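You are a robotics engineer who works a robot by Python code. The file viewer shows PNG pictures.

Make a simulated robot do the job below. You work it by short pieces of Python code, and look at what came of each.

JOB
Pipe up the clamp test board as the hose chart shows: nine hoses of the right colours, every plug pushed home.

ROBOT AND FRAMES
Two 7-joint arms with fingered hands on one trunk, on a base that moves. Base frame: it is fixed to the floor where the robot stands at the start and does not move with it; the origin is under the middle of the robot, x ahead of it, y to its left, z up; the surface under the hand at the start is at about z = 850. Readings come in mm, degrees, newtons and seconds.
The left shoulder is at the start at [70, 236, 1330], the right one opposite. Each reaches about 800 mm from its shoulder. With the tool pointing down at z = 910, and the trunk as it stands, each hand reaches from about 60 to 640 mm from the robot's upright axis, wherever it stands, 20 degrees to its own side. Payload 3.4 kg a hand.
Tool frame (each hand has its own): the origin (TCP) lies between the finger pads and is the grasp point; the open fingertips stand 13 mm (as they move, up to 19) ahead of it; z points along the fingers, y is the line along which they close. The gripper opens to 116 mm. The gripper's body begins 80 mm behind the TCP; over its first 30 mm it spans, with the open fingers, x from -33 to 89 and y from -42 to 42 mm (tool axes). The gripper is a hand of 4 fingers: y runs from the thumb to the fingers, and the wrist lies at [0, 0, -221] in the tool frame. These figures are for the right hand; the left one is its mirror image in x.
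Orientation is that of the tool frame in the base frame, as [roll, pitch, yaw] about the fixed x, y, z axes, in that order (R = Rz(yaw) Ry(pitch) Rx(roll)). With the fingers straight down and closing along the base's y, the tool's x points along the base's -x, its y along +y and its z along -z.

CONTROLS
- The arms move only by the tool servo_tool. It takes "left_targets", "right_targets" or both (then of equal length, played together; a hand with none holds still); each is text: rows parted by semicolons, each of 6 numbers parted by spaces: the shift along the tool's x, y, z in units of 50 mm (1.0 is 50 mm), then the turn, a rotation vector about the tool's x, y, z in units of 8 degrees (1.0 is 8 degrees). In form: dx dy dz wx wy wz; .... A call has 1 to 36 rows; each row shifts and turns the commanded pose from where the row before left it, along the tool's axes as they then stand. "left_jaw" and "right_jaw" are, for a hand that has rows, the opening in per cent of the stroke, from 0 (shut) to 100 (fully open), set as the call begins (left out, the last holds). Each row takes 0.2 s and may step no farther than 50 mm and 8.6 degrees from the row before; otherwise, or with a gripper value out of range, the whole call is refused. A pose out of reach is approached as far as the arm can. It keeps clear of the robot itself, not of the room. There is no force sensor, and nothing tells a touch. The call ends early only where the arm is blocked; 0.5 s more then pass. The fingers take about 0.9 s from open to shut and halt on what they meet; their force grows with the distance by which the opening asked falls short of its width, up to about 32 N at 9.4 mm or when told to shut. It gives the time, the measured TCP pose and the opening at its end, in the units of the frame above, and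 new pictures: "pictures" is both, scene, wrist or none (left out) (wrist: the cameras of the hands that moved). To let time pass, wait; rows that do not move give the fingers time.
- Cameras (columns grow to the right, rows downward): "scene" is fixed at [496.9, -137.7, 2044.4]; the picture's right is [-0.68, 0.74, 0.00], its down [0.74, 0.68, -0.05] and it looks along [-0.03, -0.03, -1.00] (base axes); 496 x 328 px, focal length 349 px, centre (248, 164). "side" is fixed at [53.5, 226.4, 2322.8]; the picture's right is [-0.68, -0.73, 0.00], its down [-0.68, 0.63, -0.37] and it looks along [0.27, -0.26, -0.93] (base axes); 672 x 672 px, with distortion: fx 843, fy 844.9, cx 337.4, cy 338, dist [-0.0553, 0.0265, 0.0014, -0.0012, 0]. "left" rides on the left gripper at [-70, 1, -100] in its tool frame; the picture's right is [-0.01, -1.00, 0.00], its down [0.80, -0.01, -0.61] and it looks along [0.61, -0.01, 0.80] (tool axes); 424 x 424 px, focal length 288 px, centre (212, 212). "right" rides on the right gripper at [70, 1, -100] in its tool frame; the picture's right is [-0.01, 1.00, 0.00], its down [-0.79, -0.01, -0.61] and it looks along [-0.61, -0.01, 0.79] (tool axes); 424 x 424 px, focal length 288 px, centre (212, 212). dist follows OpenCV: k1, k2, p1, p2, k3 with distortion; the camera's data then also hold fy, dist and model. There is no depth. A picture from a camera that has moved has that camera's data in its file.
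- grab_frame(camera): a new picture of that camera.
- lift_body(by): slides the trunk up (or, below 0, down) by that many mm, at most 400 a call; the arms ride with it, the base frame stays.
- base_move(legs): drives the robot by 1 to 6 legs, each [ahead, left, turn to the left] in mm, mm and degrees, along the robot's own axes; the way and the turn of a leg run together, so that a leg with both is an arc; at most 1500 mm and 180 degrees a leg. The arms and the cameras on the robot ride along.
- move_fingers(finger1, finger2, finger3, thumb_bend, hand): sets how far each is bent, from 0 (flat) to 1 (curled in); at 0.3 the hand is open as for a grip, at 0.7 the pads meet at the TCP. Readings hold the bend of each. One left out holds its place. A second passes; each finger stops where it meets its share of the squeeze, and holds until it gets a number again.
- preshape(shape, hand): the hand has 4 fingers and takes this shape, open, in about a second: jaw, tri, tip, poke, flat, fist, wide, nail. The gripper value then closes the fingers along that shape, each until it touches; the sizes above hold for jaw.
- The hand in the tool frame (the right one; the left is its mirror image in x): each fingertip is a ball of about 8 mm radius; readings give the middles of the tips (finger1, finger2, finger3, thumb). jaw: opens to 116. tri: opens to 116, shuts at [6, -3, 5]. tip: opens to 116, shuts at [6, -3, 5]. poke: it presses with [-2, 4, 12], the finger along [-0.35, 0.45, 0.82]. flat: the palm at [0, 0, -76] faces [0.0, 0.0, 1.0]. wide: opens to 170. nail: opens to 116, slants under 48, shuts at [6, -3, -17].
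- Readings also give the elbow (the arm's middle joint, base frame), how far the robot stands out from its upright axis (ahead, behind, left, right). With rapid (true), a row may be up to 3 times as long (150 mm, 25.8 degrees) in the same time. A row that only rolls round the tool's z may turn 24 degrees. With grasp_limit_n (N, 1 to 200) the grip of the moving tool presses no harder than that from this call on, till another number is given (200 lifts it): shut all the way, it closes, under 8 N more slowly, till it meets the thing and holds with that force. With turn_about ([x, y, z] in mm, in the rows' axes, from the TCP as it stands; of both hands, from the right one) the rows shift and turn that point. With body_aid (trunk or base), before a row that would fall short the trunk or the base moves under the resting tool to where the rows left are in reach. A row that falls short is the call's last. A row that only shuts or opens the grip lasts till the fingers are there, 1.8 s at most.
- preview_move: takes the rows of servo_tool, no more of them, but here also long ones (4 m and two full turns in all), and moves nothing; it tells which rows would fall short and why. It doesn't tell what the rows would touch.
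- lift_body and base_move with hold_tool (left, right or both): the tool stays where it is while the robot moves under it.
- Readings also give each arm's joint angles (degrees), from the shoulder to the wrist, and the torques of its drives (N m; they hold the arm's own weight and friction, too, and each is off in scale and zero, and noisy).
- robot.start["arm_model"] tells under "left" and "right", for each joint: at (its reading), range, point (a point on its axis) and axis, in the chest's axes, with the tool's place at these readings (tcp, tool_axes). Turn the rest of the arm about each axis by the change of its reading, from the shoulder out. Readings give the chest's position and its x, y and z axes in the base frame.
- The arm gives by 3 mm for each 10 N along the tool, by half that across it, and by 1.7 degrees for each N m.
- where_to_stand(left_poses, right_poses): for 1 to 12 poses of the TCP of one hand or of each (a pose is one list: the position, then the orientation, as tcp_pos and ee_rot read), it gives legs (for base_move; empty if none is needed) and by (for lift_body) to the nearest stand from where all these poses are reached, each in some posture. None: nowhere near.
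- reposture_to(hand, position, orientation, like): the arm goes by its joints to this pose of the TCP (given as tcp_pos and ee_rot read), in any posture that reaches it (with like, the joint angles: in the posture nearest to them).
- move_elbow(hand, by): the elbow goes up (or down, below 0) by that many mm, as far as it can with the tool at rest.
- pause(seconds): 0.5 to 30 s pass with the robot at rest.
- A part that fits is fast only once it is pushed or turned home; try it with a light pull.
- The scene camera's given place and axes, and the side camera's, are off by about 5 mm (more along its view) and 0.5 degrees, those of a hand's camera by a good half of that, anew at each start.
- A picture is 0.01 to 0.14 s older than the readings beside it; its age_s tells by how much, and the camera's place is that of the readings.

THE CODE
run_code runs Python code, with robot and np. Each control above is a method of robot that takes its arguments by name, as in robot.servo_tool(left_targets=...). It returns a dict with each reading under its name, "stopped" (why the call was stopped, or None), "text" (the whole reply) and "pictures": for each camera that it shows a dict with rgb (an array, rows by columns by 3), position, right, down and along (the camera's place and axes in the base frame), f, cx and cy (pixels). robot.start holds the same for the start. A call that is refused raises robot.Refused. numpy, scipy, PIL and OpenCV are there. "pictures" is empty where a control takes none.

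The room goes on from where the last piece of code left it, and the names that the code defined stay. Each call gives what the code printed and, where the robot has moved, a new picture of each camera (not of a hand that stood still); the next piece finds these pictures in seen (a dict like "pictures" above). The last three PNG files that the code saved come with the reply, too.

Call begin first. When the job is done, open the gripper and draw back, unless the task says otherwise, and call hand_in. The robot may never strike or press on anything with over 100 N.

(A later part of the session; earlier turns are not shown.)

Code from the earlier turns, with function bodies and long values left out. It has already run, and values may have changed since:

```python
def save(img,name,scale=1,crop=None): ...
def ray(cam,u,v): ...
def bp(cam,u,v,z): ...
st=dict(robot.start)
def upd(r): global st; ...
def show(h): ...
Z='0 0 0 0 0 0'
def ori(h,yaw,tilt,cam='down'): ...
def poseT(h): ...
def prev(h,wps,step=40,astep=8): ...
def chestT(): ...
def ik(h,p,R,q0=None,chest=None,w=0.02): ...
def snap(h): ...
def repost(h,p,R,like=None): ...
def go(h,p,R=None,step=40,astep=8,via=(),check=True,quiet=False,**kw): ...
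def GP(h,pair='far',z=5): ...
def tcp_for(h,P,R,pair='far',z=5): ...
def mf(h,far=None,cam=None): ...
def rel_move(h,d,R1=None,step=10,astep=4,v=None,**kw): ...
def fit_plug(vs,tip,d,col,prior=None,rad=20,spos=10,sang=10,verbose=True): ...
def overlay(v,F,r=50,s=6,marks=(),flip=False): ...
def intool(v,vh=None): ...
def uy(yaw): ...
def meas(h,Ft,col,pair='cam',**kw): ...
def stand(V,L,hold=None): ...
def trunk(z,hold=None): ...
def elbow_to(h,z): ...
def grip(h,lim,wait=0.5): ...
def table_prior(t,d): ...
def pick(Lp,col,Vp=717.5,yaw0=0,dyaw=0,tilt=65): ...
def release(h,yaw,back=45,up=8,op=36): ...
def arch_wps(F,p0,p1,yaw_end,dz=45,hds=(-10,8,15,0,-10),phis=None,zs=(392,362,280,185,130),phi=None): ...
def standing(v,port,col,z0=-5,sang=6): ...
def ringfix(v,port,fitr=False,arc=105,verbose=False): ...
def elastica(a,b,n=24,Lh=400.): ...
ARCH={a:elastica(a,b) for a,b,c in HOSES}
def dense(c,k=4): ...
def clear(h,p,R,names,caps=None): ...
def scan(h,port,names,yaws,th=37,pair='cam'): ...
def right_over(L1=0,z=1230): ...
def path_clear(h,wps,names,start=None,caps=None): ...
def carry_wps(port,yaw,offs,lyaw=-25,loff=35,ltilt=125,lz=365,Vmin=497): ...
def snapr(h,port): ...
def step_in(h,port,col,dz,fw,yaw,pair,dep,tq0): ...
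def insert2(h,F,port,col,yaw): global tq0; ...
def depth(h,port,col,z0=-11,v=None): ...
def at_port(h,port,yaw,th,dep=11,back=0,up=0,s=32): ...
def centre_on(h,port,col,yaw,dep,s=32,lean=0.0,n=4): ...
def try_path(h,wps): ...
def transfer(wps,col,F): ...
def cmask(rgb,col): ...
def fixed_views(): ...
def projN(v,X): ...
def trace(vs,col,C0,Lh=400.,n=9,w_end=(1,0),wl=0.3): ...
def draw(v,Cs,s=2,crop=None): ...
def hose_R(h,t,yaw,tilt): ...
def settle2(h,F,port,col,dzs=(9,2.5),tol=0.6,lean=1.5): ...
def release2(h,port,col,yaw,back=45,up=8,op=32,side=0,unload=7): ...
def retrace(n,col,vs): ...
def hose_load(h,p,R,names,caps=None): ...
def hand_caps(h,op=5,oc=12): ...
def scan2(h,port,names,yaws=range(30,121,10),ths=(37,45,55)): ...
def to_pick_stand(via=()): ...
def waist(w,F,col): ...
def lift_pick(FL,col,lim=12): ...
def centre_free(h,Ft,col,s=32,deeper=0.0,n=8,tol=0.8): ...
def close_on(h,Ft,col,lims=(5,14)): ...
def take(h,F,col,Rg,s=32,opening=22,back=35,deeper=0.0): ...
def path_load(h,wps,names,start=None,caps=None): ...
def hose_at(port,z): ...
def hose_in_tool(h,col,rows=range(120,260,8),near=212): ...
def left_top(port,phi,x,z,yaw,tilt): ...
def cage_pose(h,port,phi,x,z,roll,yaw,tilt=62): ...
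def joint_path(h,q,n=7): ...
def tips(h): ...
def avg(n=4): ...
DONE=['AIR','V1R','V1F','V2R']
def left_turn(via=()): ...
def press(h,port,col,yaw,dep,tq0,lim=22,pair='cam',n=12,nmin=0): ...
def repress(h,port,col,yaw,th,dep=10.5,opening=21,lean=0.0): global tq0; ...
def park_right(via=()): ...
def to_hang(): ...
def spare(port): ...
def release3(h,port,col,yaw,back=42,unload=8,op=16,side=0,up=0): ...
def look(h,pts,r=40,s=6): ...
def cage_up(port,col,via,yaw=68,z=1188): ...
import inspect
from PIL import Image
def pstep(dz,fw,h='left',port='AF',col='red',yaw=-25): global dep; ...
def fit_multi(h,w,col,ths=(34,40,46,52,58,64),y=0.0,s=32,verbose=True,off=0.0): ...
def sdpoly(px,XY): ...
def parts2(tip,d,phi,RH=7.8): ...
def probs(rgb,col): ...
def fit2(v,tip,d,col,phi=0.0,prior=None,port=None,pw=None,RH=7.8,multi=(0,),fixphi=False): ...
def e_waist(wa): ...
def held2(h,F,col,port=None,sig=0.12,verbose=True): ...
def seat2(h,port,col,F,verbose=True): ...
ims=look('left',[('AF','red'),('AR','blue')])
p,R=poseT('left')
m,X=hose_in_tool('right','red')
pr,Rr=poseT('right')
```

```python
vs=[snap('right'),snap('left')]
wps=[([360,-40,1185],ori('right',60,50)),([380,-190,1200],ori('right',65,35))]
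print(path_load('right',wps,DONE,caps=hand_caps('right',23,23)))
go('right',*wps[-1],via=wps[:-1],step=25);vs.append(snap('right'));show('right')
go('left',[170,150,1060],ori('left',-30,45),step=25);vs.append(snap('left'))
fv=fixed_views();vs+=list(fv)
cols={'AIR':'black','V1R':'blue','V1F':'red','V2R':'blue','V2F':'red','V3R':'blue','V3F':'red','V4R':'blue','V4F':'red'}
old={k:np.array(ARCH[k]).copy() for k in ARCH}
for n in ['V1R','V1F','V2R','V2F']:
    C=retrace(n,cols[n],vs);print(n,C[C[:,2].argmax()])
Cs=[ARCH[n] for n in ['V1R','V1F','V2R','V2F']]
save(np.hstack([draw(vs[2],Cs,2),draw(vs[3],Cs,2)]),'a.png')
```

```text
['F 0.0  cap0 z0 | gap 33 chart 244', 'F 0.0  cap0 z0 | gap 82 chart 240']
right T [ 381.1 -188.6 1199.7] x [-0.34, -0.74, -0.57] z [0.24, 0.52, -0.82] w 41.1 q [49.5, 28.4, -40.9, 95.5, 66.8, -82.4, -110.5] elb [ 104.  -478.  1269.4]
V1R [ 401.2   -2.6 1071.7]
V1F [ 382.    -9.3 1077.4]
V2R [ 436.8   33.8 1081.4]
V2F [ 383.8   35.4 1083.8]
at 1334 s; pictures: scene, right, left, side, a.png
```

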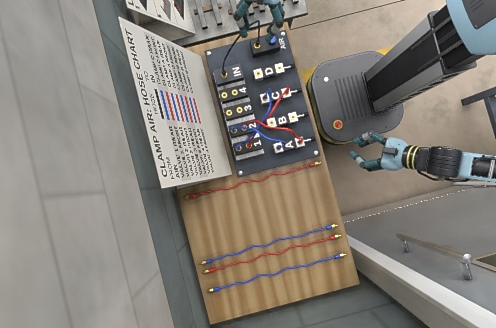

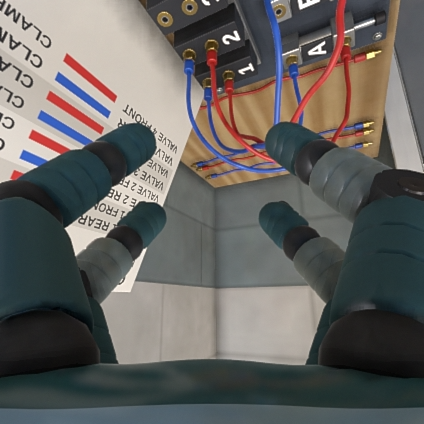

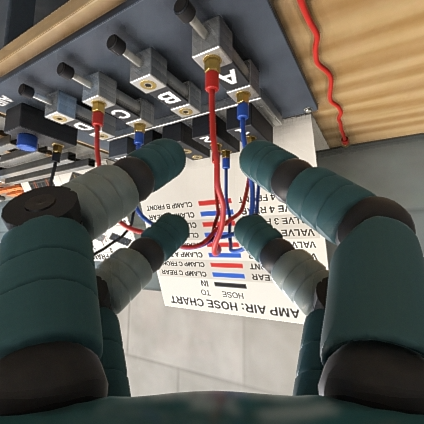

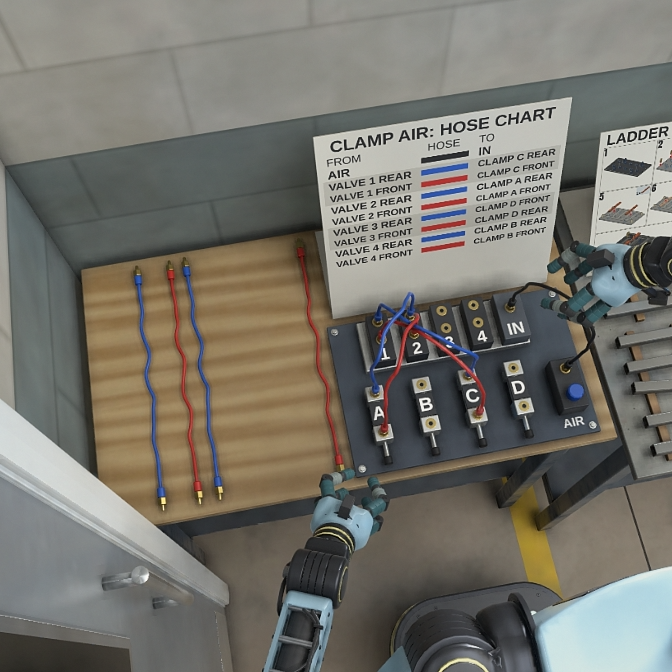

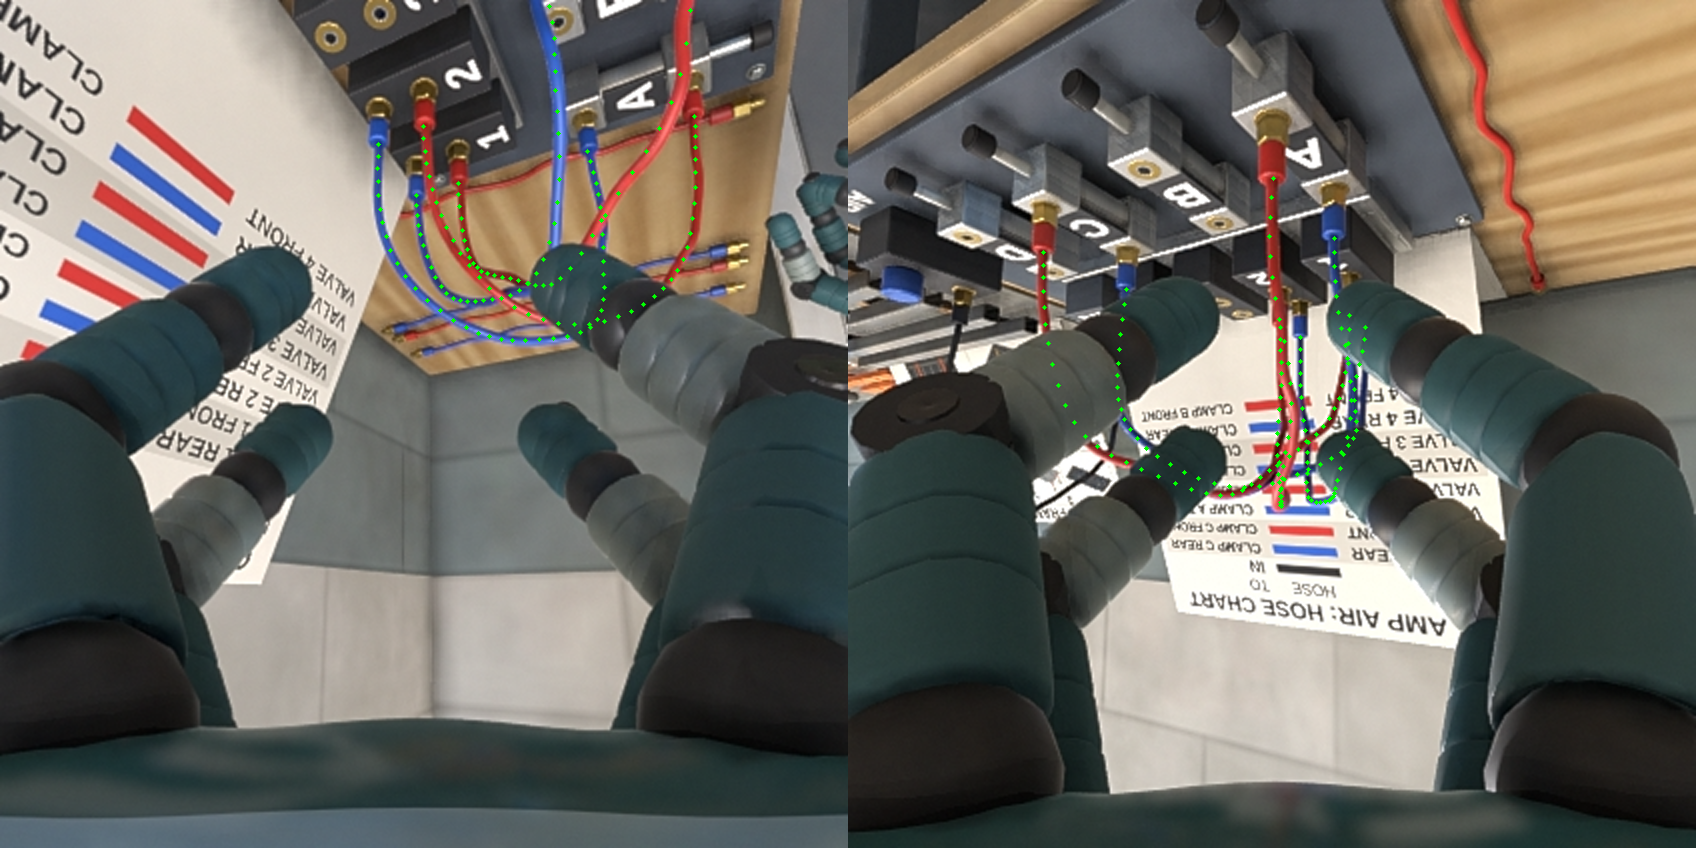

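```python
scan2('right','V3R',DONE);scan2('right','V3F',DONE)
wps=[([440,-170,1130],ori('right',70,45)),at_port('right','V2F',80,50,back=75,up=60),at_port('right','V2F',80,50,back=45,up=8)]
print(path_load('right',wps,DONE,caps=hand_caps('right',18,18)));print(prev('right',wps));print(chestT()[0])
```

```text
V3R right ['V2R', 'V2F']
  th 37 30:0.0/0.0(15) 40:0.0/0.0(20) 50:0.0/0.0(21) 60:0.0/0.0(13) 70:0.0/0.0(5) 80:0.4/0.4(-3) 90:0.3/0.3(-1) 100:0.0/0.0(12) 110:0.0/0.0(18) 120:0.0/0.0(20)
  th 45 30:0.0/0.0(21) 40:0.0/0.0(24) 50:0.0/0.0(9) 60:0.2/0.2(-12) 70:0.3/0.3(-23) 80:5.2/5.2(-19) 90:3.4/3.4(-7) 100:0.0/0.0(9) 110:0.0/0.0(22) 120:0.0/0.0(24)C
  th 55 30:0.0/0.0(17) 40:0.0/0.0(28) 50:0.0/0.0(1) 60:0.2/0.2(-19) 70:0.3/0.3(-20) 80:9.0/9.0(-40) 90:9.0/9.0(-20) 100:0.1/0.1(0) 110:0.0/0.0(17) 120:0.0/0.0(27)C
V3F right ['V2R', 'V2F']
  th 37 30:0.0/0.0(8) 40:0.0/0.0(15) 50:0.0/0.0(21) 60:0.0/0.0(20) 70:0.0/0.0(8) 80:0.0/0.0(1) 90:0.0/0.0(0) 100:0.4/0.4(-2) 110:0.0/0.0(3) 120:0.0/0.0(20)
  th 45 30:0.0/0.0(0) 40:0.0/0.0(9) 50:0.0/0.0(21) 60:0.0/0.0(2) 70:0.2/0.2(-17) 80:0.3/0.3(-28) 90:1.4/1.4(-26) 100:4.9/4.9(-14) 110:0.5/0.5(0) 120:0.0/0.0(15)
  th 55 30:0.2/0.2(-8) 40:0.0/0.0(6) 50:0.0/0.0(14) 60:0.2/0.2(-11) 70:0.3/0.3(-24) 80:0.2/0.2(-15) 90:9.0/9.0(-29) 100:9.0/9.0(-32) 110:9.0/9.0(-12) 120:0.0/0.0(7)
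['F 0.0  cap0 z0 | gap 29 chart 160', 'F 0.1 AIR cap17 z1096 | gap -11 chart 97', 'F 0.3 AIR cap18 z1095 | gap -29 chart 74']
right hand would fall short: row 7, 8, 9 (row 7: joint 7 at its end (1 is at the shoulder); short by 25.0 mm and 2.0 degrees; the last pose is in reach with the trunk moved by -150.0 mm; with body_aid the robot looks for a place from which the rows are in reach)
right fingertips at the last pose, as now bent (base frame): [[332.0, -274.0, 938.0], [347.0, -256.0, 968.0], [390.0, -296.0, 967.0], [374.0, -314.0, 938.0]]
[-164.4 -126.3 1414.2]
at 1334 s; pictures: scene, side
```

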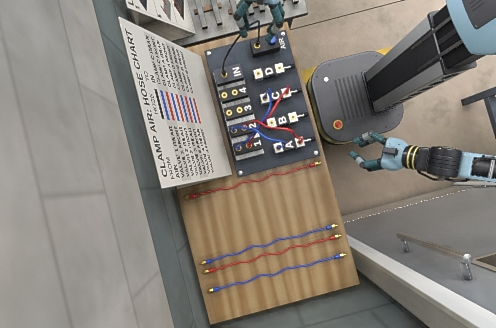

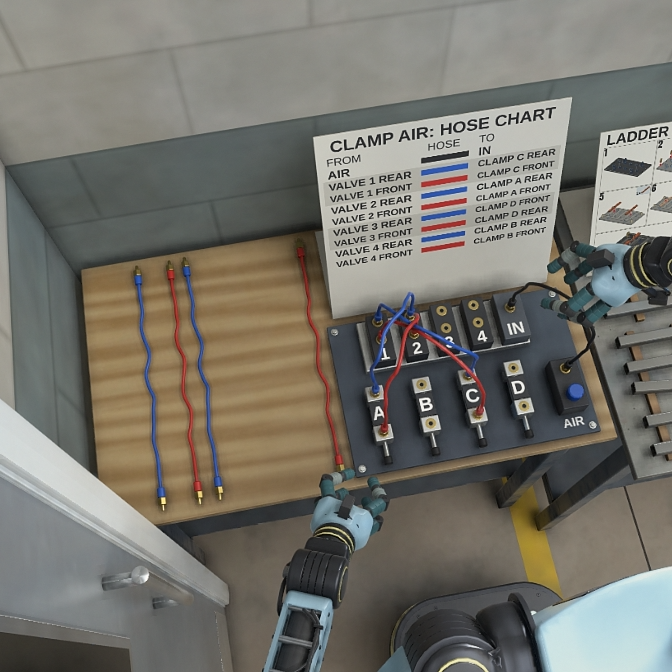

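```python
scan2('right','V3R',DONE+['V3F'],yaws=range(100,131,5),ths=(45,50,55,60))
scan2('right','V3F',DONE+['V3R'],yaws=range(40,76,5),ths=(45,50,55,60))
for y,th in ((105,55),(110,55),(115,55),(115,50),(120,50)):
    for ch in ((10,-45,1415),(10,-120,1415),(40,-150,1400)):
        q,e,el=ik('right',*at_port('right','V3R',y,th),q0=[50,60,-50,80,80,-80,-110],chest=ch);print(y,th,ch,q.round(),round(e,1),el.round())
print('DR with V3R arch');scan2('right','DR',DONE+['V3R'],yaws=range(0,121,15));scan2('left','DR',DONE+['V3R'],yaws=range(-60,61,15))
print('DR free');scan2('left','DR',DONE,yaws=range(-30,61,15));scan2('left','DF',DONE+['V3F'],yaws=range(-45,61,15))
```

```text
V3R right ['V2R', 'V2F', 'V3F']
  th 45 100:1.1/4.3(-7) 105:1.1/2.1(-5) 110:1.0/2.3(-4) 115:1.0/2.8(-3) 120:1.0/3.3(-2)C 125:1.0/4.0(-1)C 130:1.0/4.4(-1)C
  th 50 100:0.9/1.8(-4) 105:0.8/1.9(-2) 110:0.6/2.0(-1) 115:0.4/2.2(0) 120:0.4/2.5(0)C 125:0.3/2.6(0)C 130:0.3/2.4(1)C
  th 55 100:0.5/1.6(-1) 105:0.3/1.6(0) 110:0.2/1.5(1) 115:0.0/1.5(1)C 120:0.0/1.5(2)C 125:0.0/1.1(3)C 130:0.0/1.3(3)C
  th 60 100:0.1/1.3(-3) 105:0.0/1.1(2) 110:0.0/0.9(3) 115:0.0/0.8(4)C 120:0.0/0.5(5)C 125:0.0/0.2(5)C 130:0.0/0.3(5)C
V3F right ['V2R', 'V2F', 'V3R']
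  th 45 40:1.9/9.0(-34) 45:1.7/6.6(-26) 50:1.4/4.9(-17) 55:1.4/4.4(-9) 60:1.4/3.6(-4) 65:1.4/3.1(-7) 70:1.4/2.5(-17) 75:1.4/2.2(-24)
  th 50 40:0.6/6.3(-31) 45:0.7/4.3(-21) 50:0.7/2.9(-11) 55:0.7/3.1(-2) 60:0.8/2.9(-6) 65:0.8/2.6(-17) 70:1.0/2.3(-28) 75:1.1/2.2(-37)
  th 55 40:0.4/3.3(-29) 45:0.2/2.0(-17) 50:0.1/1.8(-6) 55:0.1/1.7(0) 60:0.3/1.9(-11) 65:0.4/1.9(-21) 70:0.6/1.9(-24) 75:0.8/2.0(-20)
  th 60 40:0.4/1.3(-26) 45:0.2/1.0(-13) 50:0.0/0.7(0) 55:0.1/0.7(-4) 60:0.2/1.0(-15) 65:0.3/1.2(-19) 70:0.2/1.4(-14) 75:0.4/1.6(-4)
105 55 (10, -45, 1415) [  38.   20.  -56.   62.   90.  -63. -170.] 51.4 [ 250. -353. 1216.]
105 55 (10, -120, 1415) [  41.   10.  -61.   54.   90.  -58. -170.] 45.0 [ 265. -380. 1218.]
105 55 (40, -150, 1400) [  39.    9.  -61.   57.   90.  -58. -170.] 28.5 [ 289. -404. 1197.]
110 55 (10, -45, 1415) [  40.   20.  -59.   62.   90.  -65. -170.] 61.5 [ 256. -352. 1222.]
110 55 (10, -120, 1415) [  43.   10.  -63.   54.   90.  -60. -170.] 55.3 [ 270. -379. 1224.]
110 55 (40, -150, 1400) [  41.    8.  -63.   57.   90.  -60. -170.] 38.6 [ 295. -401. 1203.]
115 55 (10, -45, 1415) [  42.   19.  -61.   62.   90.  -66. -170.] 71.9 [ 262. -350. 1227.]
115 55 (10, -120, 1415) [  44.   10.  -65.   54.   90.  -62. -170.] 65.8 [ 275. -378. 1229.]
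115 55 (40, -150, 1400) [  43.    8.  -64.   57.   90.  -63. -170.] 49.0 [ 301. -399. 1208.]
115 50 (10, -45, 1415) [  45.   19.  -66.   62.   90.  -65. -170.] 61.1 [ 270. -348. 1234.]
115 50 (10, -120, 1415) [  47.    9.  -69.   53.   90.  -61. -170.] 55.4 [ 282. -373. 1236.]
115 50 (40, -150, 1400) [  45.    7.  -68.   55.   90.  -62. -170.] 38.5 [ 308. -394. 1216.]
120 50 (10, -45, 1415) [  47.   19.  -68.   62.   90.  -66. -170.] 71.7 [ 275. -347. 1240.]
120 50 (10, -120, 1415) [  48.    9.  -71.   54.   90.  -63. -170.] 66.2 [ 286. -372. 1240.]
120 50 (40, -150, 1400) [  47.    7.  -70.   55.   90.  -64. -170.] 49.3 [ 313. -392. 1221.]
DR with V3R arch
DR right ['V2R', 'V2F', 'V3R']
  th 37 0:0.3/0.3(-19) 15:0.6/0.6(-23) 30:0.4/0.4(-10) 45:0.0/0.1(0) 60:0.1/0.1(-8) 75:0.5/0.5(-28) 90:0.4/0.4(-33) 105:0.2/0.2(-17) 120:0.1/0.1(-7)
  th 45 0:0.4/0.4(-16) 15:0.8/0.8(-23) 30:0.9/0.9(-11) 45:0.1/0.2(0) 60:0.3/0.3(-11) 75:0.6/0.6(-34) 90:0.4/0.4(-24) 105:0.1/0.1(-1) 120:0.0/0.0(16)
  th 55 0:0.6/0.6(-12) 15:1.3/1.3(-21) 30:3.7/3.7(-12) 45:0.5/1.2(0) 60:1.3/1.3(-17) 75:1.0/1.0(-34) 90:1.4/1.4(-23) 105:0.3/0.3(-2) 120:0.0/0.0(15)
DR left ['V2R', 'V2F', 'V3R']
  th 37 -60:0.6/0.6(-8) -45:1.3/1.3(-19) -30:0.5/0.5(-21) -15:0.4/0.4(-23) 0:0.3/0.3(-19) 15:0.6/0.6(-23) 30:0.4/0.4(-10) 45:0.0/0.1(0) 60:0.1/0.1(-8)
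  th 45 -60:1.2/1.2(-25) -45:6.8/6.8(-12) -30:0.9/0.9(-24) -15:0.8/0.8(-20) 0:0.4/0.4(-16) 15:0.8/0.8(-23) 30:0.9/0.9(-11) 45:0.1/0.2(0) 60:0.3/0.3(-11)
  th 55 -60:9.0/9.0(-35) -45:9.0/9.0(-19) -30:3.8/3.8(-15) -15:1.3/1.3(-19) 0:0.6/0.6(-12) 15:1.3/1.3(-21) 30:3.7/3.7(-12) 45:0.5/1.2(0) 60:1.3/1.3(-17)
DR free
DR left ['V2R', 'V2F']
  th 37 -30:0.0/0.0(14) -15:0.0/0.0(30) 0:0.0/0.0(37) 15:0.0/0.0(32) 30:0.0/0.0(23) 45:0.0/0.0(8) 60:0.1/0.1(-8)
  th 45 -30:0.0/0.0(12) -15:0.0/0.0(26) 0:0.0/0.0(37) 15:0.0/0.0(30) 30:0.0/0.0(22) 45:0.0/0.0(4) 60:0.3/0.3(-11)
  th 55 -30:0.0/0.0(1) -15:0.0/0.0(20) 0:0.0/0.0(36) 15:0.0/0.0(28) 30:0.0/0.0(20) 45:0.0/0.0(4) 60:1.3/1.3(-17)
DF left ['V2R', 'V2F', 'V3F']
  th 37 -45:0.0/0.0(18) -30:0.0/0.0(25) -15:0.0/0.0(29) 0:0.0/0.0(29) 15:0.0/0.0(29) 30:0.0/0.0(32) 45:0.0/0.0(32) 60:0.0/0.0(25)
  th 45 -45:0.0/0.0(15) -30:0.0/0.0(23) -15:0.0/0.0(30) 0:0.0/0.0(34) 15:0.0/0.0(33) 30:0.0/0.0(36) 45:0.0/0.0(36) 60:0.0/0.0(31)
  th 55 -45:0.0/0.0(12) -30:0.0/0.0(21) -15:0.0/0.0(29) 0:0.0/0.0(39) 15:0.0/0.0(38) 30:0.0/0.0(40) 45:0.0/0.0(41) 60:0.0/0.0(39)
at 1334 s; pictures: none, as the robot has not moved
```

```python
q0f=[50,45,-45,95,-105,80,40]
def T_(h,name,pose,ch,q0=q0f):
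    q,e,el=ik(h,*pose,q0=q0,chest=ch);print('%-22s'%name,q.round(),round(e,1),el.round());return q
ch=(10,-45,1415)
T_('right','park',([440,-440,1130],ori('right',5,45)),ch);T_('right','park low trunk',([440,-440,1130],ori('right',5,45)),(10,-45,1232))
T_('right','over',([450,0,1230],ori('right',65,38)),ch)
for y,th in ((50,55),(105,55),(110,55),(110,58),(115,55)):
    for c_ in (ch,(10,-120,1415)): T_('right','V3R %d %d'%(y,th),at_port('right','V3R',y,th),c_)
for y in (70,90,110): T_('right','cage up %d'%y,([470,-60,1188],ori('right',y,68)),ch)
for c_ in ((-110,-110,1415),(-165,-200,1415)):
  for y,tl in ((90,47),(105,47),(115,35)): T_('right','cage hold %d'%y,cage_pose('right','V3F',225,80,190,75,y,tl),c_)
```

```text
park                   [ -16.   13.   32.  129. -141.   78.   70.] 0.0 [  25. -359. 1156.]
park low trunk         [  14.   29.   35.  135. -132.  113.   87.] 0.0 [ 151. -429. 1013.]
over                   [  48.   22.  -50.  116. -124.   85.   95.] 0.0 [ 281. -364. 1254.]
V3R 50 55              [   9.   20.  -39.   84. -130.   28.   55.] 0.0 [ 137. -358. 1159.]
V3R 50 55              [  10.    7.  -39.   78. -144.   29.   61.] 0.0 [ 144. -372. 1150.]
V3R 105 55             [ 47.   0. -37.  16. -92.  77. -27.] 0.4 [ 292. -267. 1247.]
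V3R 105 55             [ 49.  -8. -37.  12. -94.  70. -24.] 7.3 [ 292. -301. 1257.]
V3R 110 55             [ 50.  -1. -37.  12. -94.  79. -31.] 8.3 [ 298. -259. 1257.]
V3R 110 55             [ 50.  -9. -38.  12. -95.  72. -26.] 15.8 [ 294. -299. 1260.]
V3R 110 58             [ 49.  -1. -36.  12. -93.  80. -32.] 12.9 [ 297. -262. 1255.]
V3R 110 58             [ 49.  -8. -37.  11. -94.  73. -28.] 19.8 [ 293. -302. 1257.]
V3R 115 55             [ 51.  -2. -38.  12. -95.  81. -33.] 16.3 [ 300. -256. 1261.]
V3R 115 55             [ 50.  -9. -39.  11. -96.  74. -28.] 24.2 [ 295. -297. 1263.]
cage up 70             [ 19.  40. -35. 116. -99.  45.  52.] 0.0 [ 169. -444. 1215.]
cage up 90             [ 28.  32. -33.  98. -80.  66.  28.] 0.0 [ 209. -414. 1216.]
cage up 110            [ 41.  22. -36.  77. -74.  89.  13.] 0.0 [ 261. -370. 1234.]
cage hold 90           [ 45.  24. -48.  80. -95.  70. -43.] 0.0 [ 151. -439. 1247.]
cage hold 105          [ 50.  17. -47.  65. -91.  83. -60.] 0.0 [ 173. -407. 1260.]
cage hold 115          [ 58.  13. -54.  60. -96.  89. -64.] 0.0 [ 194. -387. 1286.]
cage hold 90           [ 57.   1. -49.  47. -98.  68. -50.] 0.0 [ 140. -422. 1283.]
cage hold 105          [ 70. -13. -41.  12. -98.  78. -79.] 6.2 [ 154. -359. 1346.]
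cage hold 115          [  73.  -16.  -47.   12. -104.   81.  -80.] 16.6 [ 152. -343. 1361.]
at 1334 s; pictures: none, as the robot has not moved
```

```python
go('right',[400,-400,1240],ori('right',45,40),step=30)
go('left',[260,170,1150],ori('left',-15,50),step=25,left_jaw=38)
stand(-85,-95,'both');show('left');show('right')
q,e,el=ik('right',[430,-400,1240],ori('right',45,40),q0=[40,50,-40,110,-115,80,80]);print(q,e,el)
repost('right',[430,-400,1240],ori('right',45,40),q)
```

```text
stand [-152.1 -120.3 1414.3]
left T [ 259.6  168.  1149.8] x [0.62, -0.17, 0.76] z [0.74, -0.2, -0.65] w 44.2 q [-42.3, 41.7, 23.6, 143.7, 40.6, -51.7, -81.5] elb [-192.5  309.7 1249.3]
right T [ 397.1 -401.5 1240.6] x [-0.54, -0.54, -0.64] z [0.46, 0.45, -0.76] w 41.1 q [32.6, 55.6, -16.4, 102.9, 79.3, -77.3, -111.6] elb [  23.  -578.6 1294. ]
[  43.6   52.7  -26.3   92.4 -100.    76.2   65. ] 0.006536591576224918 [  50.8 -567.6 1305.4]
right T [ 429.6 -399.4 1240.1] x [-0.54, -0.54, -0.64] z [0.45, 0.46, -0.77] w 41.6 q [44.1, 54.6, -27.8, 93.8, -98.5, 75.1, 65.9] elb [  52.3 -574.3 1308.1]
at 1345 s; pictures: scene, right, left, side
```

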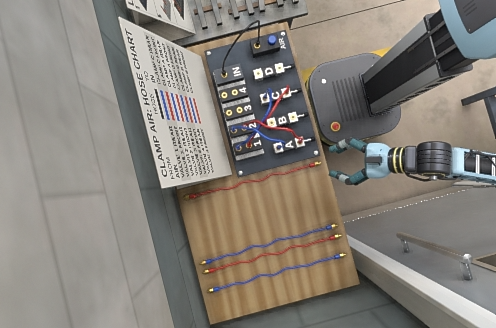

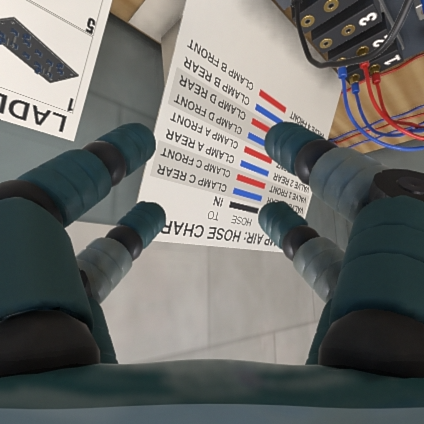

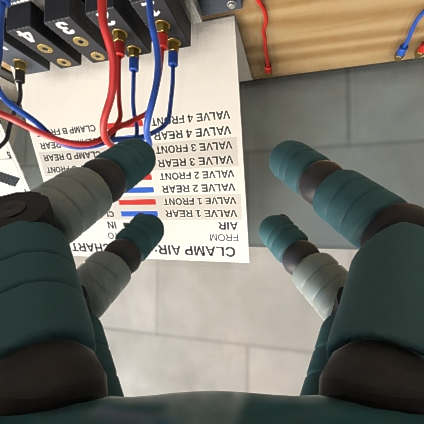

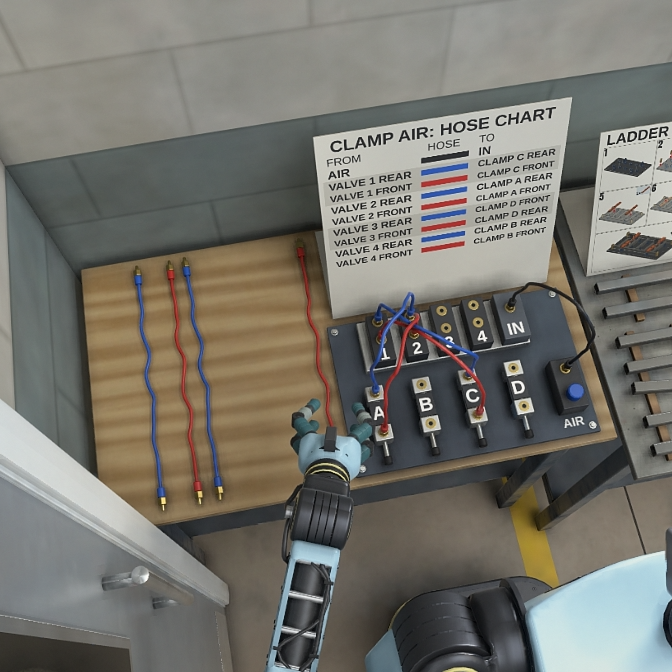

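```python
go('left',[430,185,1170],ori('left',0,55),step=25)
stand(-85,-95,'both')
left_turn()
```

```text
stand [ -86.9  -95.  1412.2]
['F 0.0  cap0 z0 | gap 99 chart 150']
left T [ 480.2  183.4 1164.3] x [-0.34, 0.0, -0.94] z [0.94, -0.0, -0.34] w 44.2 q [-6.2, 8.1, 5.1, 120.4, 9.0, -44.4, 90.4] elb [ -16.7  181.3 1140.1]
at 1354 s; pictures: scene, left, side
```

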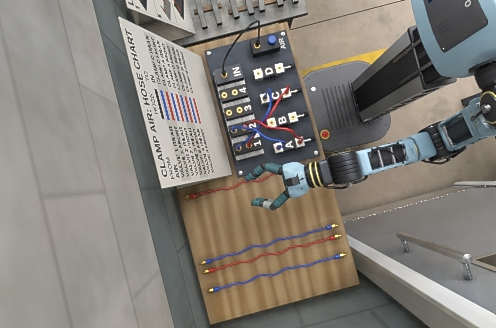

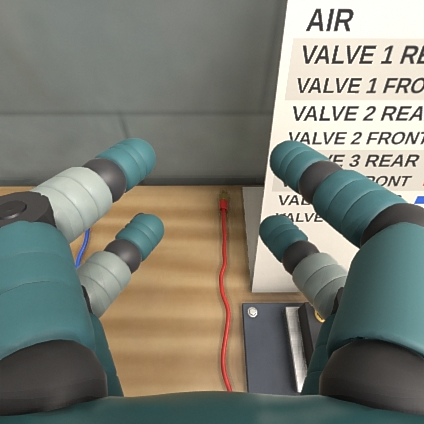

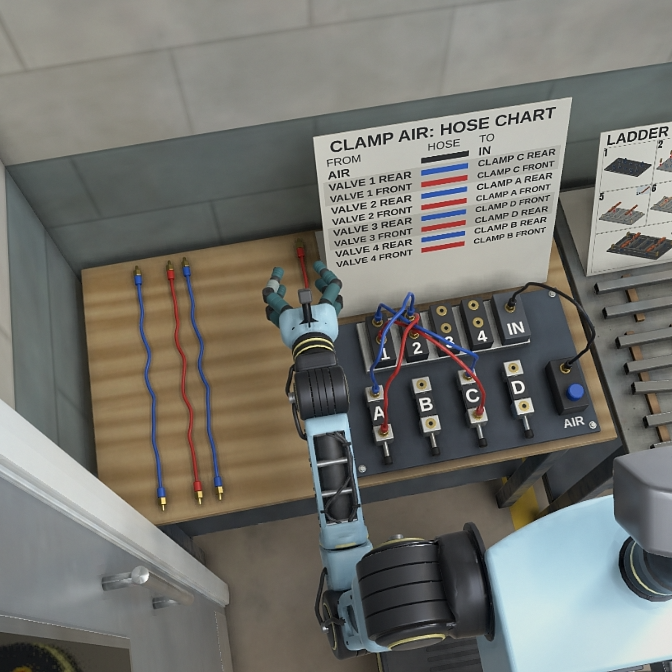

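```python
go('right',[480,-420,1170],ori('right',25,62),step=30)
stand(10,-45,'right');show('right')
trunk(1232,'right');show('right');show('left')
```

```text
stand [   6.5  -44.8 1412.9]
right T [ 477.9 -421.9 1170.5] x [-0.43, -0.2, -0.88] z [0.8, 0.38, -0.47] w 41.6 q [-43.4, 57.8, 32.6, 117.9, -85.7, 30.9, 53.8] elb [  -3.4 -520.5 1300.2]
right T [ 479.6 -421.  1171.4] x [-0.43, -0.2, -0.88] z [0.8, 0.38, -0.47] w 41.6 q [-40.5, 65.7, 60.3, 124.1, -82.9, 53.3, 76.2] elb [  20.7 -541.2 1153.4]
left T [575.  236.4 984.4] x [-0.34, 0.0, -0.94] z [0.94, 0.0, -0.34] w 44.2 q [-6.0, 8.1, 5.1, 120.1, 8.9, -44.3, 90.2] elb [ 75.1 230.7 960.6]
at 1361 s; pictures: scene, right, left, side
```

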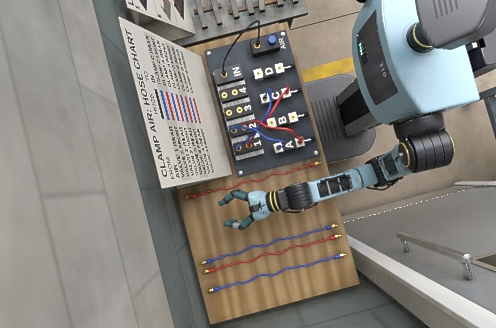

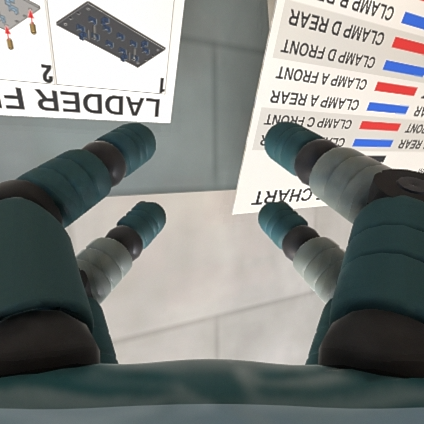

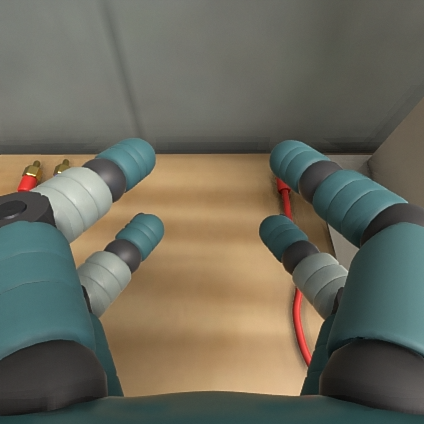

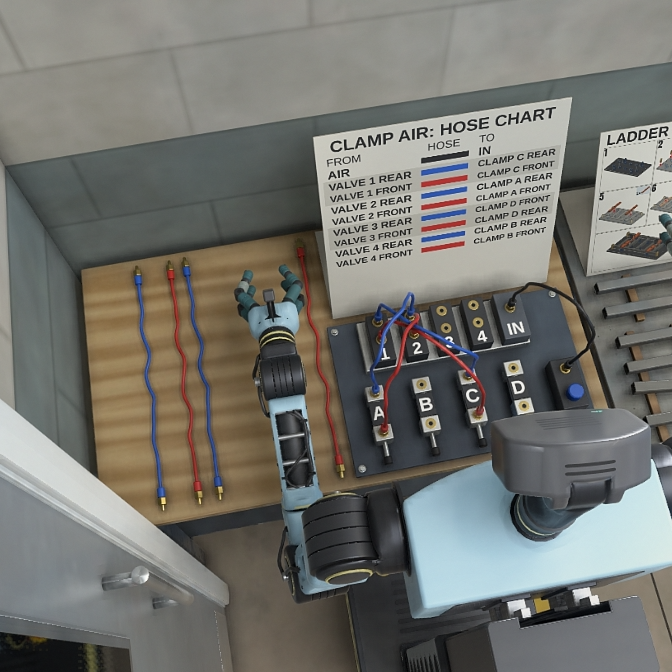

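```python
R=ori('left',-18,60,'up');go('left',[560,200,930],R,step=25,left_jaw=19)
v=snap('left');br,c,teal=probs(v['rgb'],'red');ys,xs=np.nonzero(c>0.8)
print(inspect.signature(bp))
Pts=[]
for x,y in zip(xs[::3],ys[::3]):
    o,d=ray(v,x+.5,y+.5);Pts.append(o+d*(853.2-o[2])/d[2])
Pts=np.array(Pts);Pts=Pts[(Pts[:,1]>135)&(Pts[:,1]<230)]
for V_ in range(520,700,15):
    k=abs(Pts[:,0]-V_)<5
    if k.sum()>2: print(V_,np.median(Pts[k,1]).round(1),k.sum())
Image.fromarray(v['rgb']).resize((848,848),Image.BICUBIC).save('a.png')
```

```text
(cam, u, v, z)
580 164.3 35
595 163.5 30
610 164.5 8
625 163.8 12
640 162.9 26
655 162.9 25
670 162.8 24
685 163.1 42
at 1362 s; pictures: scene, left, side, a.png
```

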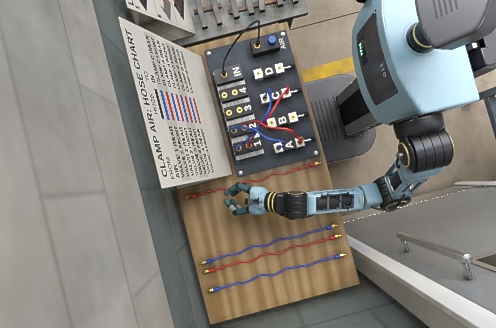

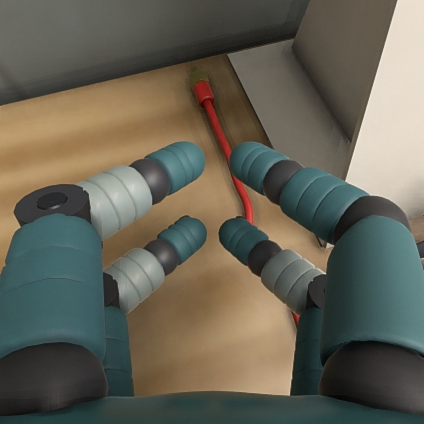

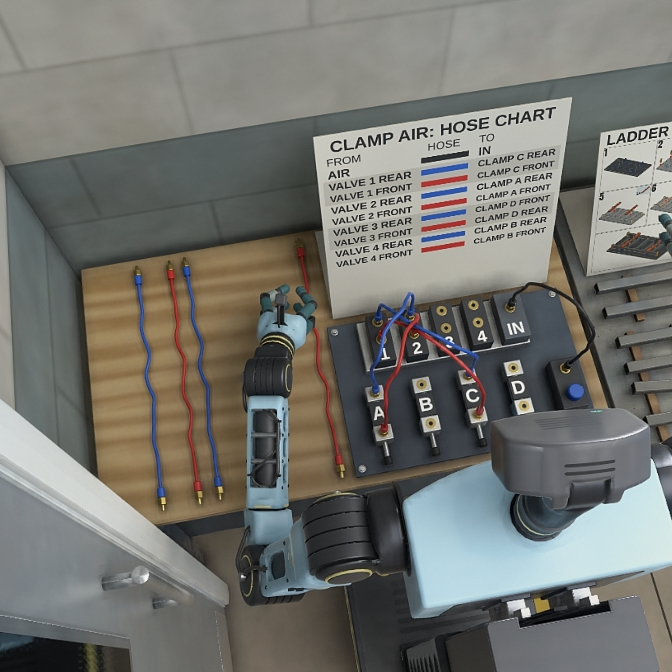

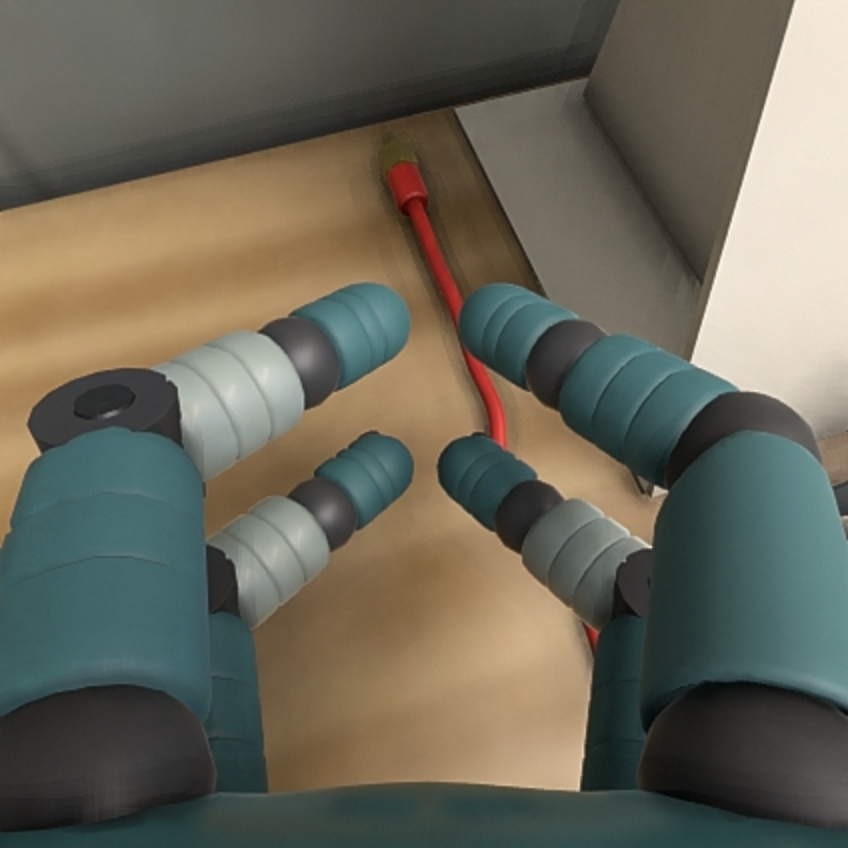

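```python
print(st['left_fingertips'],st['left_width'])
for nm,(u,w_) in dict(foot_far=(227,55),foot_mid=(270,143),wall_far=(292,47),wall_near=(350,142),edge_bottom=(326,246)).items(): print(nm,bp(v,u,w_,854))
o,d=ray(v,397,0);t=(540+0.39*(o[2]-860)-o[0])/(d[0]-0.39*d[2]);print('edge up',o+t*d)
F=fit_plug([v],[717.5,163,857.2],[1,0,0],'red',table_prior,rad=20,spos=8,sang=5);print(F)
for dy in (-12,-16,-20):
    R=ori('left',dy,65,'up');pg=tcp_for('left',F['tip']-32*F['d']+[0,0,1],R,'far',4.5);out=[]
    for dz in (0,45):
        m=99
        for a,b,r in hand_caps('left',19,40):
            for t in np.linspace(0,1,8):
                q=pg+[0,0,dz]+R@(a+(b-a)*t);dn=(q[0]-540-0.39*(q[2]-860))*0.93;m=min(m,np.hypot(dn,max(0,q[1]-130))-r)
        out.append(round(m))
    print(dy,out,'least L',min((pg+R@a)[1]-r for a,b,r in hand_caps('left',19,44)))
```

```text
[[-18.8, 12.3, 2.4], [19.7, 11.4, 2.6], [19.9, -11.8, 1.9], [-18.2, -13.6, 2.4]] 18.2
foot_far [729.  129.6 854. ]
foot_mid [628.6 128.7 854. ]
wall_far [721.3  69.2 854. ]
wall_near [610.8  68.8 854. ]
edge_bottom [540.7 124.3 854. ]
edge up [587.4 129.2 981.6]
{'tip': array([719.4, 163.4, 857.1]), 'd': array([ 1., -0.,  0.]), 'phi': np.float64(0.7916798218763267), 'sc': [1.07]}
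-12 [18, 11] least L 102.76813327262684
-16 [23, 18] least L 105.1069403143088
-20 [29, 24] least L 107.67887493456867
at 1362 s; pictures: none, as the robot has not moved
```

```python
R=ori('left',-16,65,'up')
go('left',[668,215,925],R,step=25,left_jaw=30,grasp_limit_n=200);print(st['left_fingertips'],st['left_width'])
FL,ims=pick(163.4,'red',Vp=719,dyaw=-16);print(st['left_fingertips']);save(np.hstack(ims),'a.png')
```

```text
[[-18.2, 25.6, 5.4], [18.5, 25.6, 4.7], [19.1, -24.5, 4.4], [-18.5, -25.8, 4.0]] 36.4
  fingers [0.48, 0.63, 0.63, 0.47] [[-18.5, 40.0, 5.3], [19.1, 18.6, 3.8], [19.0, -18.6, 3.8], [-17.9, -40.3, 4.7]]
plug [721.  162.7 857.3] 0.3 [1.27]
  err [-0.1 -0.3 -1.3]
  err [ 0.2 -0.2 -0.5]
  in hand: s 34.2  beyond pads 5.6  y 8.1  th 26.7  side lean 14.6  width 65.2 sc [1.22]
     hex 14
[[-18.5, 40.0, 5.3], [19.1, 18.6, 3.8], [19.0, -18.6, 3.8], [-17.9, -40.3, 4.7]]
at 1369 s; pictures: scene, left, side, a.png
```

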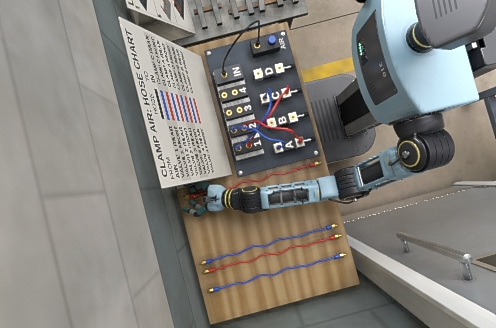

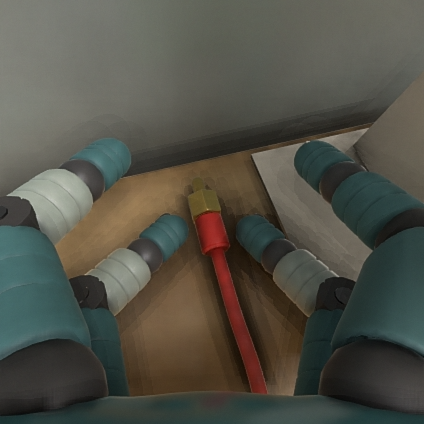

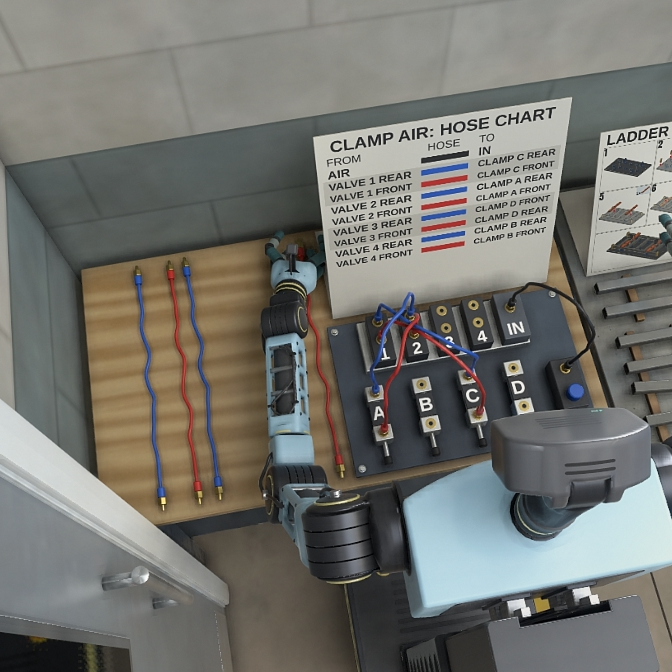

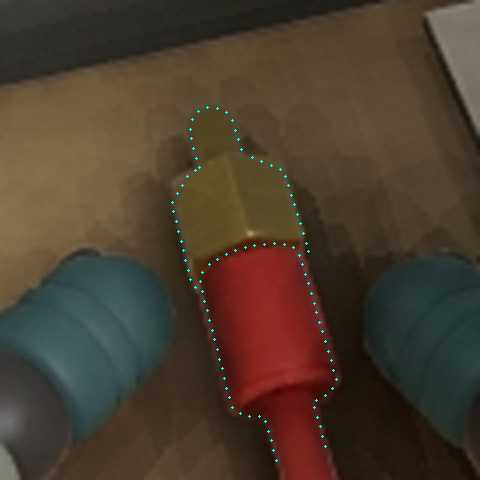

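```python
rel_move('left',[0,0,-2.0],step=2);grip('left',5);grip('left',14,0)
th=np.radians(25);FL['d']=np.array([-np.sin(th),0.1,np.cos(th)]);FL['d']/=np.linalg.norm(FL['d']);FL['tip']=GP('left','far',4)+33*FL['d']
w,FL=meas('left',FL,'red','far',sang=8,rad=10);print('waist',waist(w,FL,'red'));ims=[overlay(intool(w),FL,60,4)]
p,R=poseT('left');go('left',p+[-8,75,22],ori('left',0,65,'up'),via=[(p+[-2,6,10],R),(p+[-5,45,20],R)],step=10)
mf('left',cam=0.48)
w,FL=meas('left',FL,'red','far',sang=8,rad=10);print('waist',waist(w,FL,'red'));ims.append(overlay(intool(w),FL,60,4));save(np.hstack(ims),'a.png')
```

```text
grip 5 [0.7, 0.65, 0.68, 0.7] [[-18.9, 9.0, 5.5], [18.8, 14.9, 5.2], [18.5, -10.9, 4.0], [-18.8, -1.9, 5.0]]
  grip 14 [0.7, 0.66, 0.69, 0.7] [[-19.5, 8.9, 4.5], [19.2, 13.6, 4.8], [19.1, -9.3, 4.4], [-18.1, -2.8, 3.9]]
  in hand: s 33.4  beyond pads 5.6  y 6.1  th 33.4  side lean 7.5  width 0.0 sc [1.15]
     hex -22
waist 10.3
  fingers [0.61, 0.66, 0.68, 0.61] [[-19.3, 21.1, 5.0], [19.1, 14.0, 4.6], [18.6, -11.2, 3.9], [-19.1, -22.8, 4.6]]
  in hand: s 31.9  beyond pads 2.5  y 4.9  th 40.7  side lean 6.7  width 28.3 sc [1.21]
     hex -1
waist 10.0
at 1377 s; pictures: scene, left, side, a.png
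```

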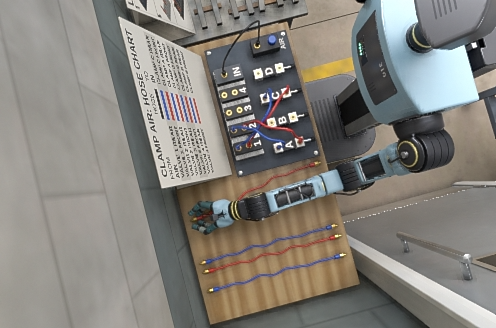

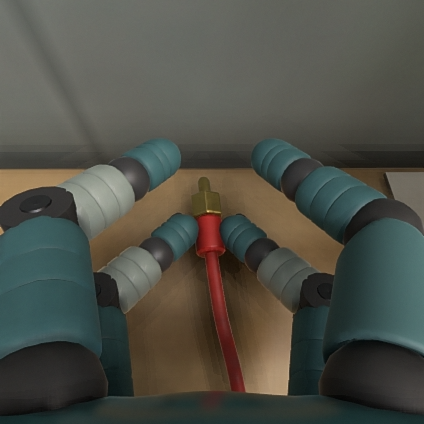

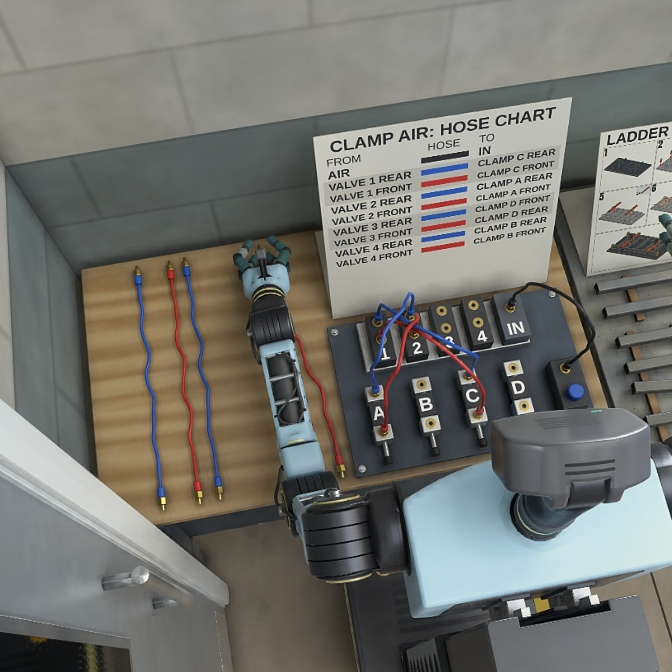

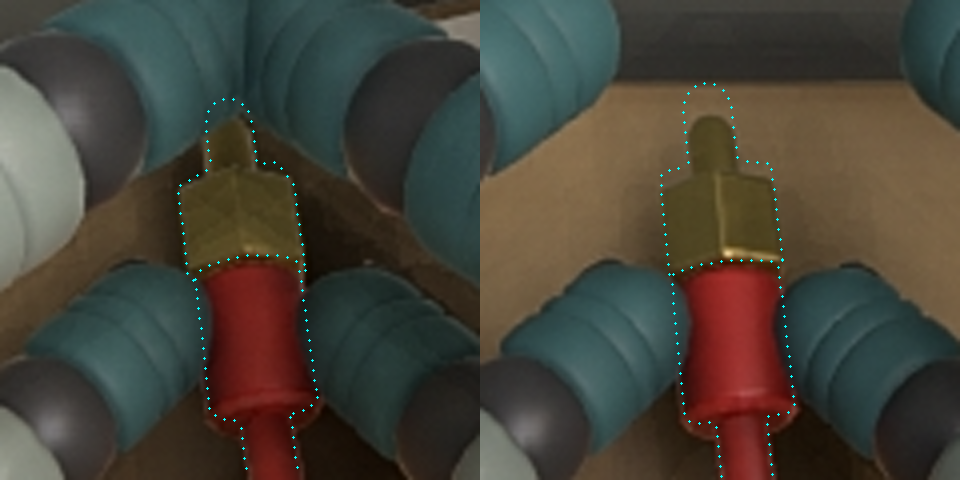

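```python
grip('left',20,0);mf('left',cam=0.48)
if st['left_bend'][0]>0.54: mf('left',cam=0.48)
print(st['left_fingertips'])
to_hang()
v=snap('left');Image.fromarray(v['rgb'][120:320,112:312]).resize((800,800),Image.BICUBIC).save('a.png')
```

```text
grip 20 [0.7, 0.65, 0.67, 0.7] [[-19.9, 7.2, 4.9], [19.0, 15.3, 4.6], [18.6, -12.4, 3.8], [-18.9, -7.6, 4.9]]
  fingers [0.52, 0.71, 0.72, 0.48] [[-18.9, 34.2, 5.7], [18.8, 6.9, 2.2], [18.6, -5.0, 2.3], [-19.1, -39.6, 4.9]]
[[-18.9, 34.2, 5.7], [18.8, 6.9, 2.2], [18.6, -5.0, 2.3], [-19.1, -39.6, 4.9]]
left T [ 475.3  162.6 1590.2] x [0.64, -0.23, -0.73] z [0.69, -0.25, 0.68] w 64.4 q [16.4, 17.3, 3.3, 141.5, 22.3, -22.1, 99.7] elb [ 178.1  272.8 1177.6]
at 1391 s; pictures: scene, left, side, a.png
```

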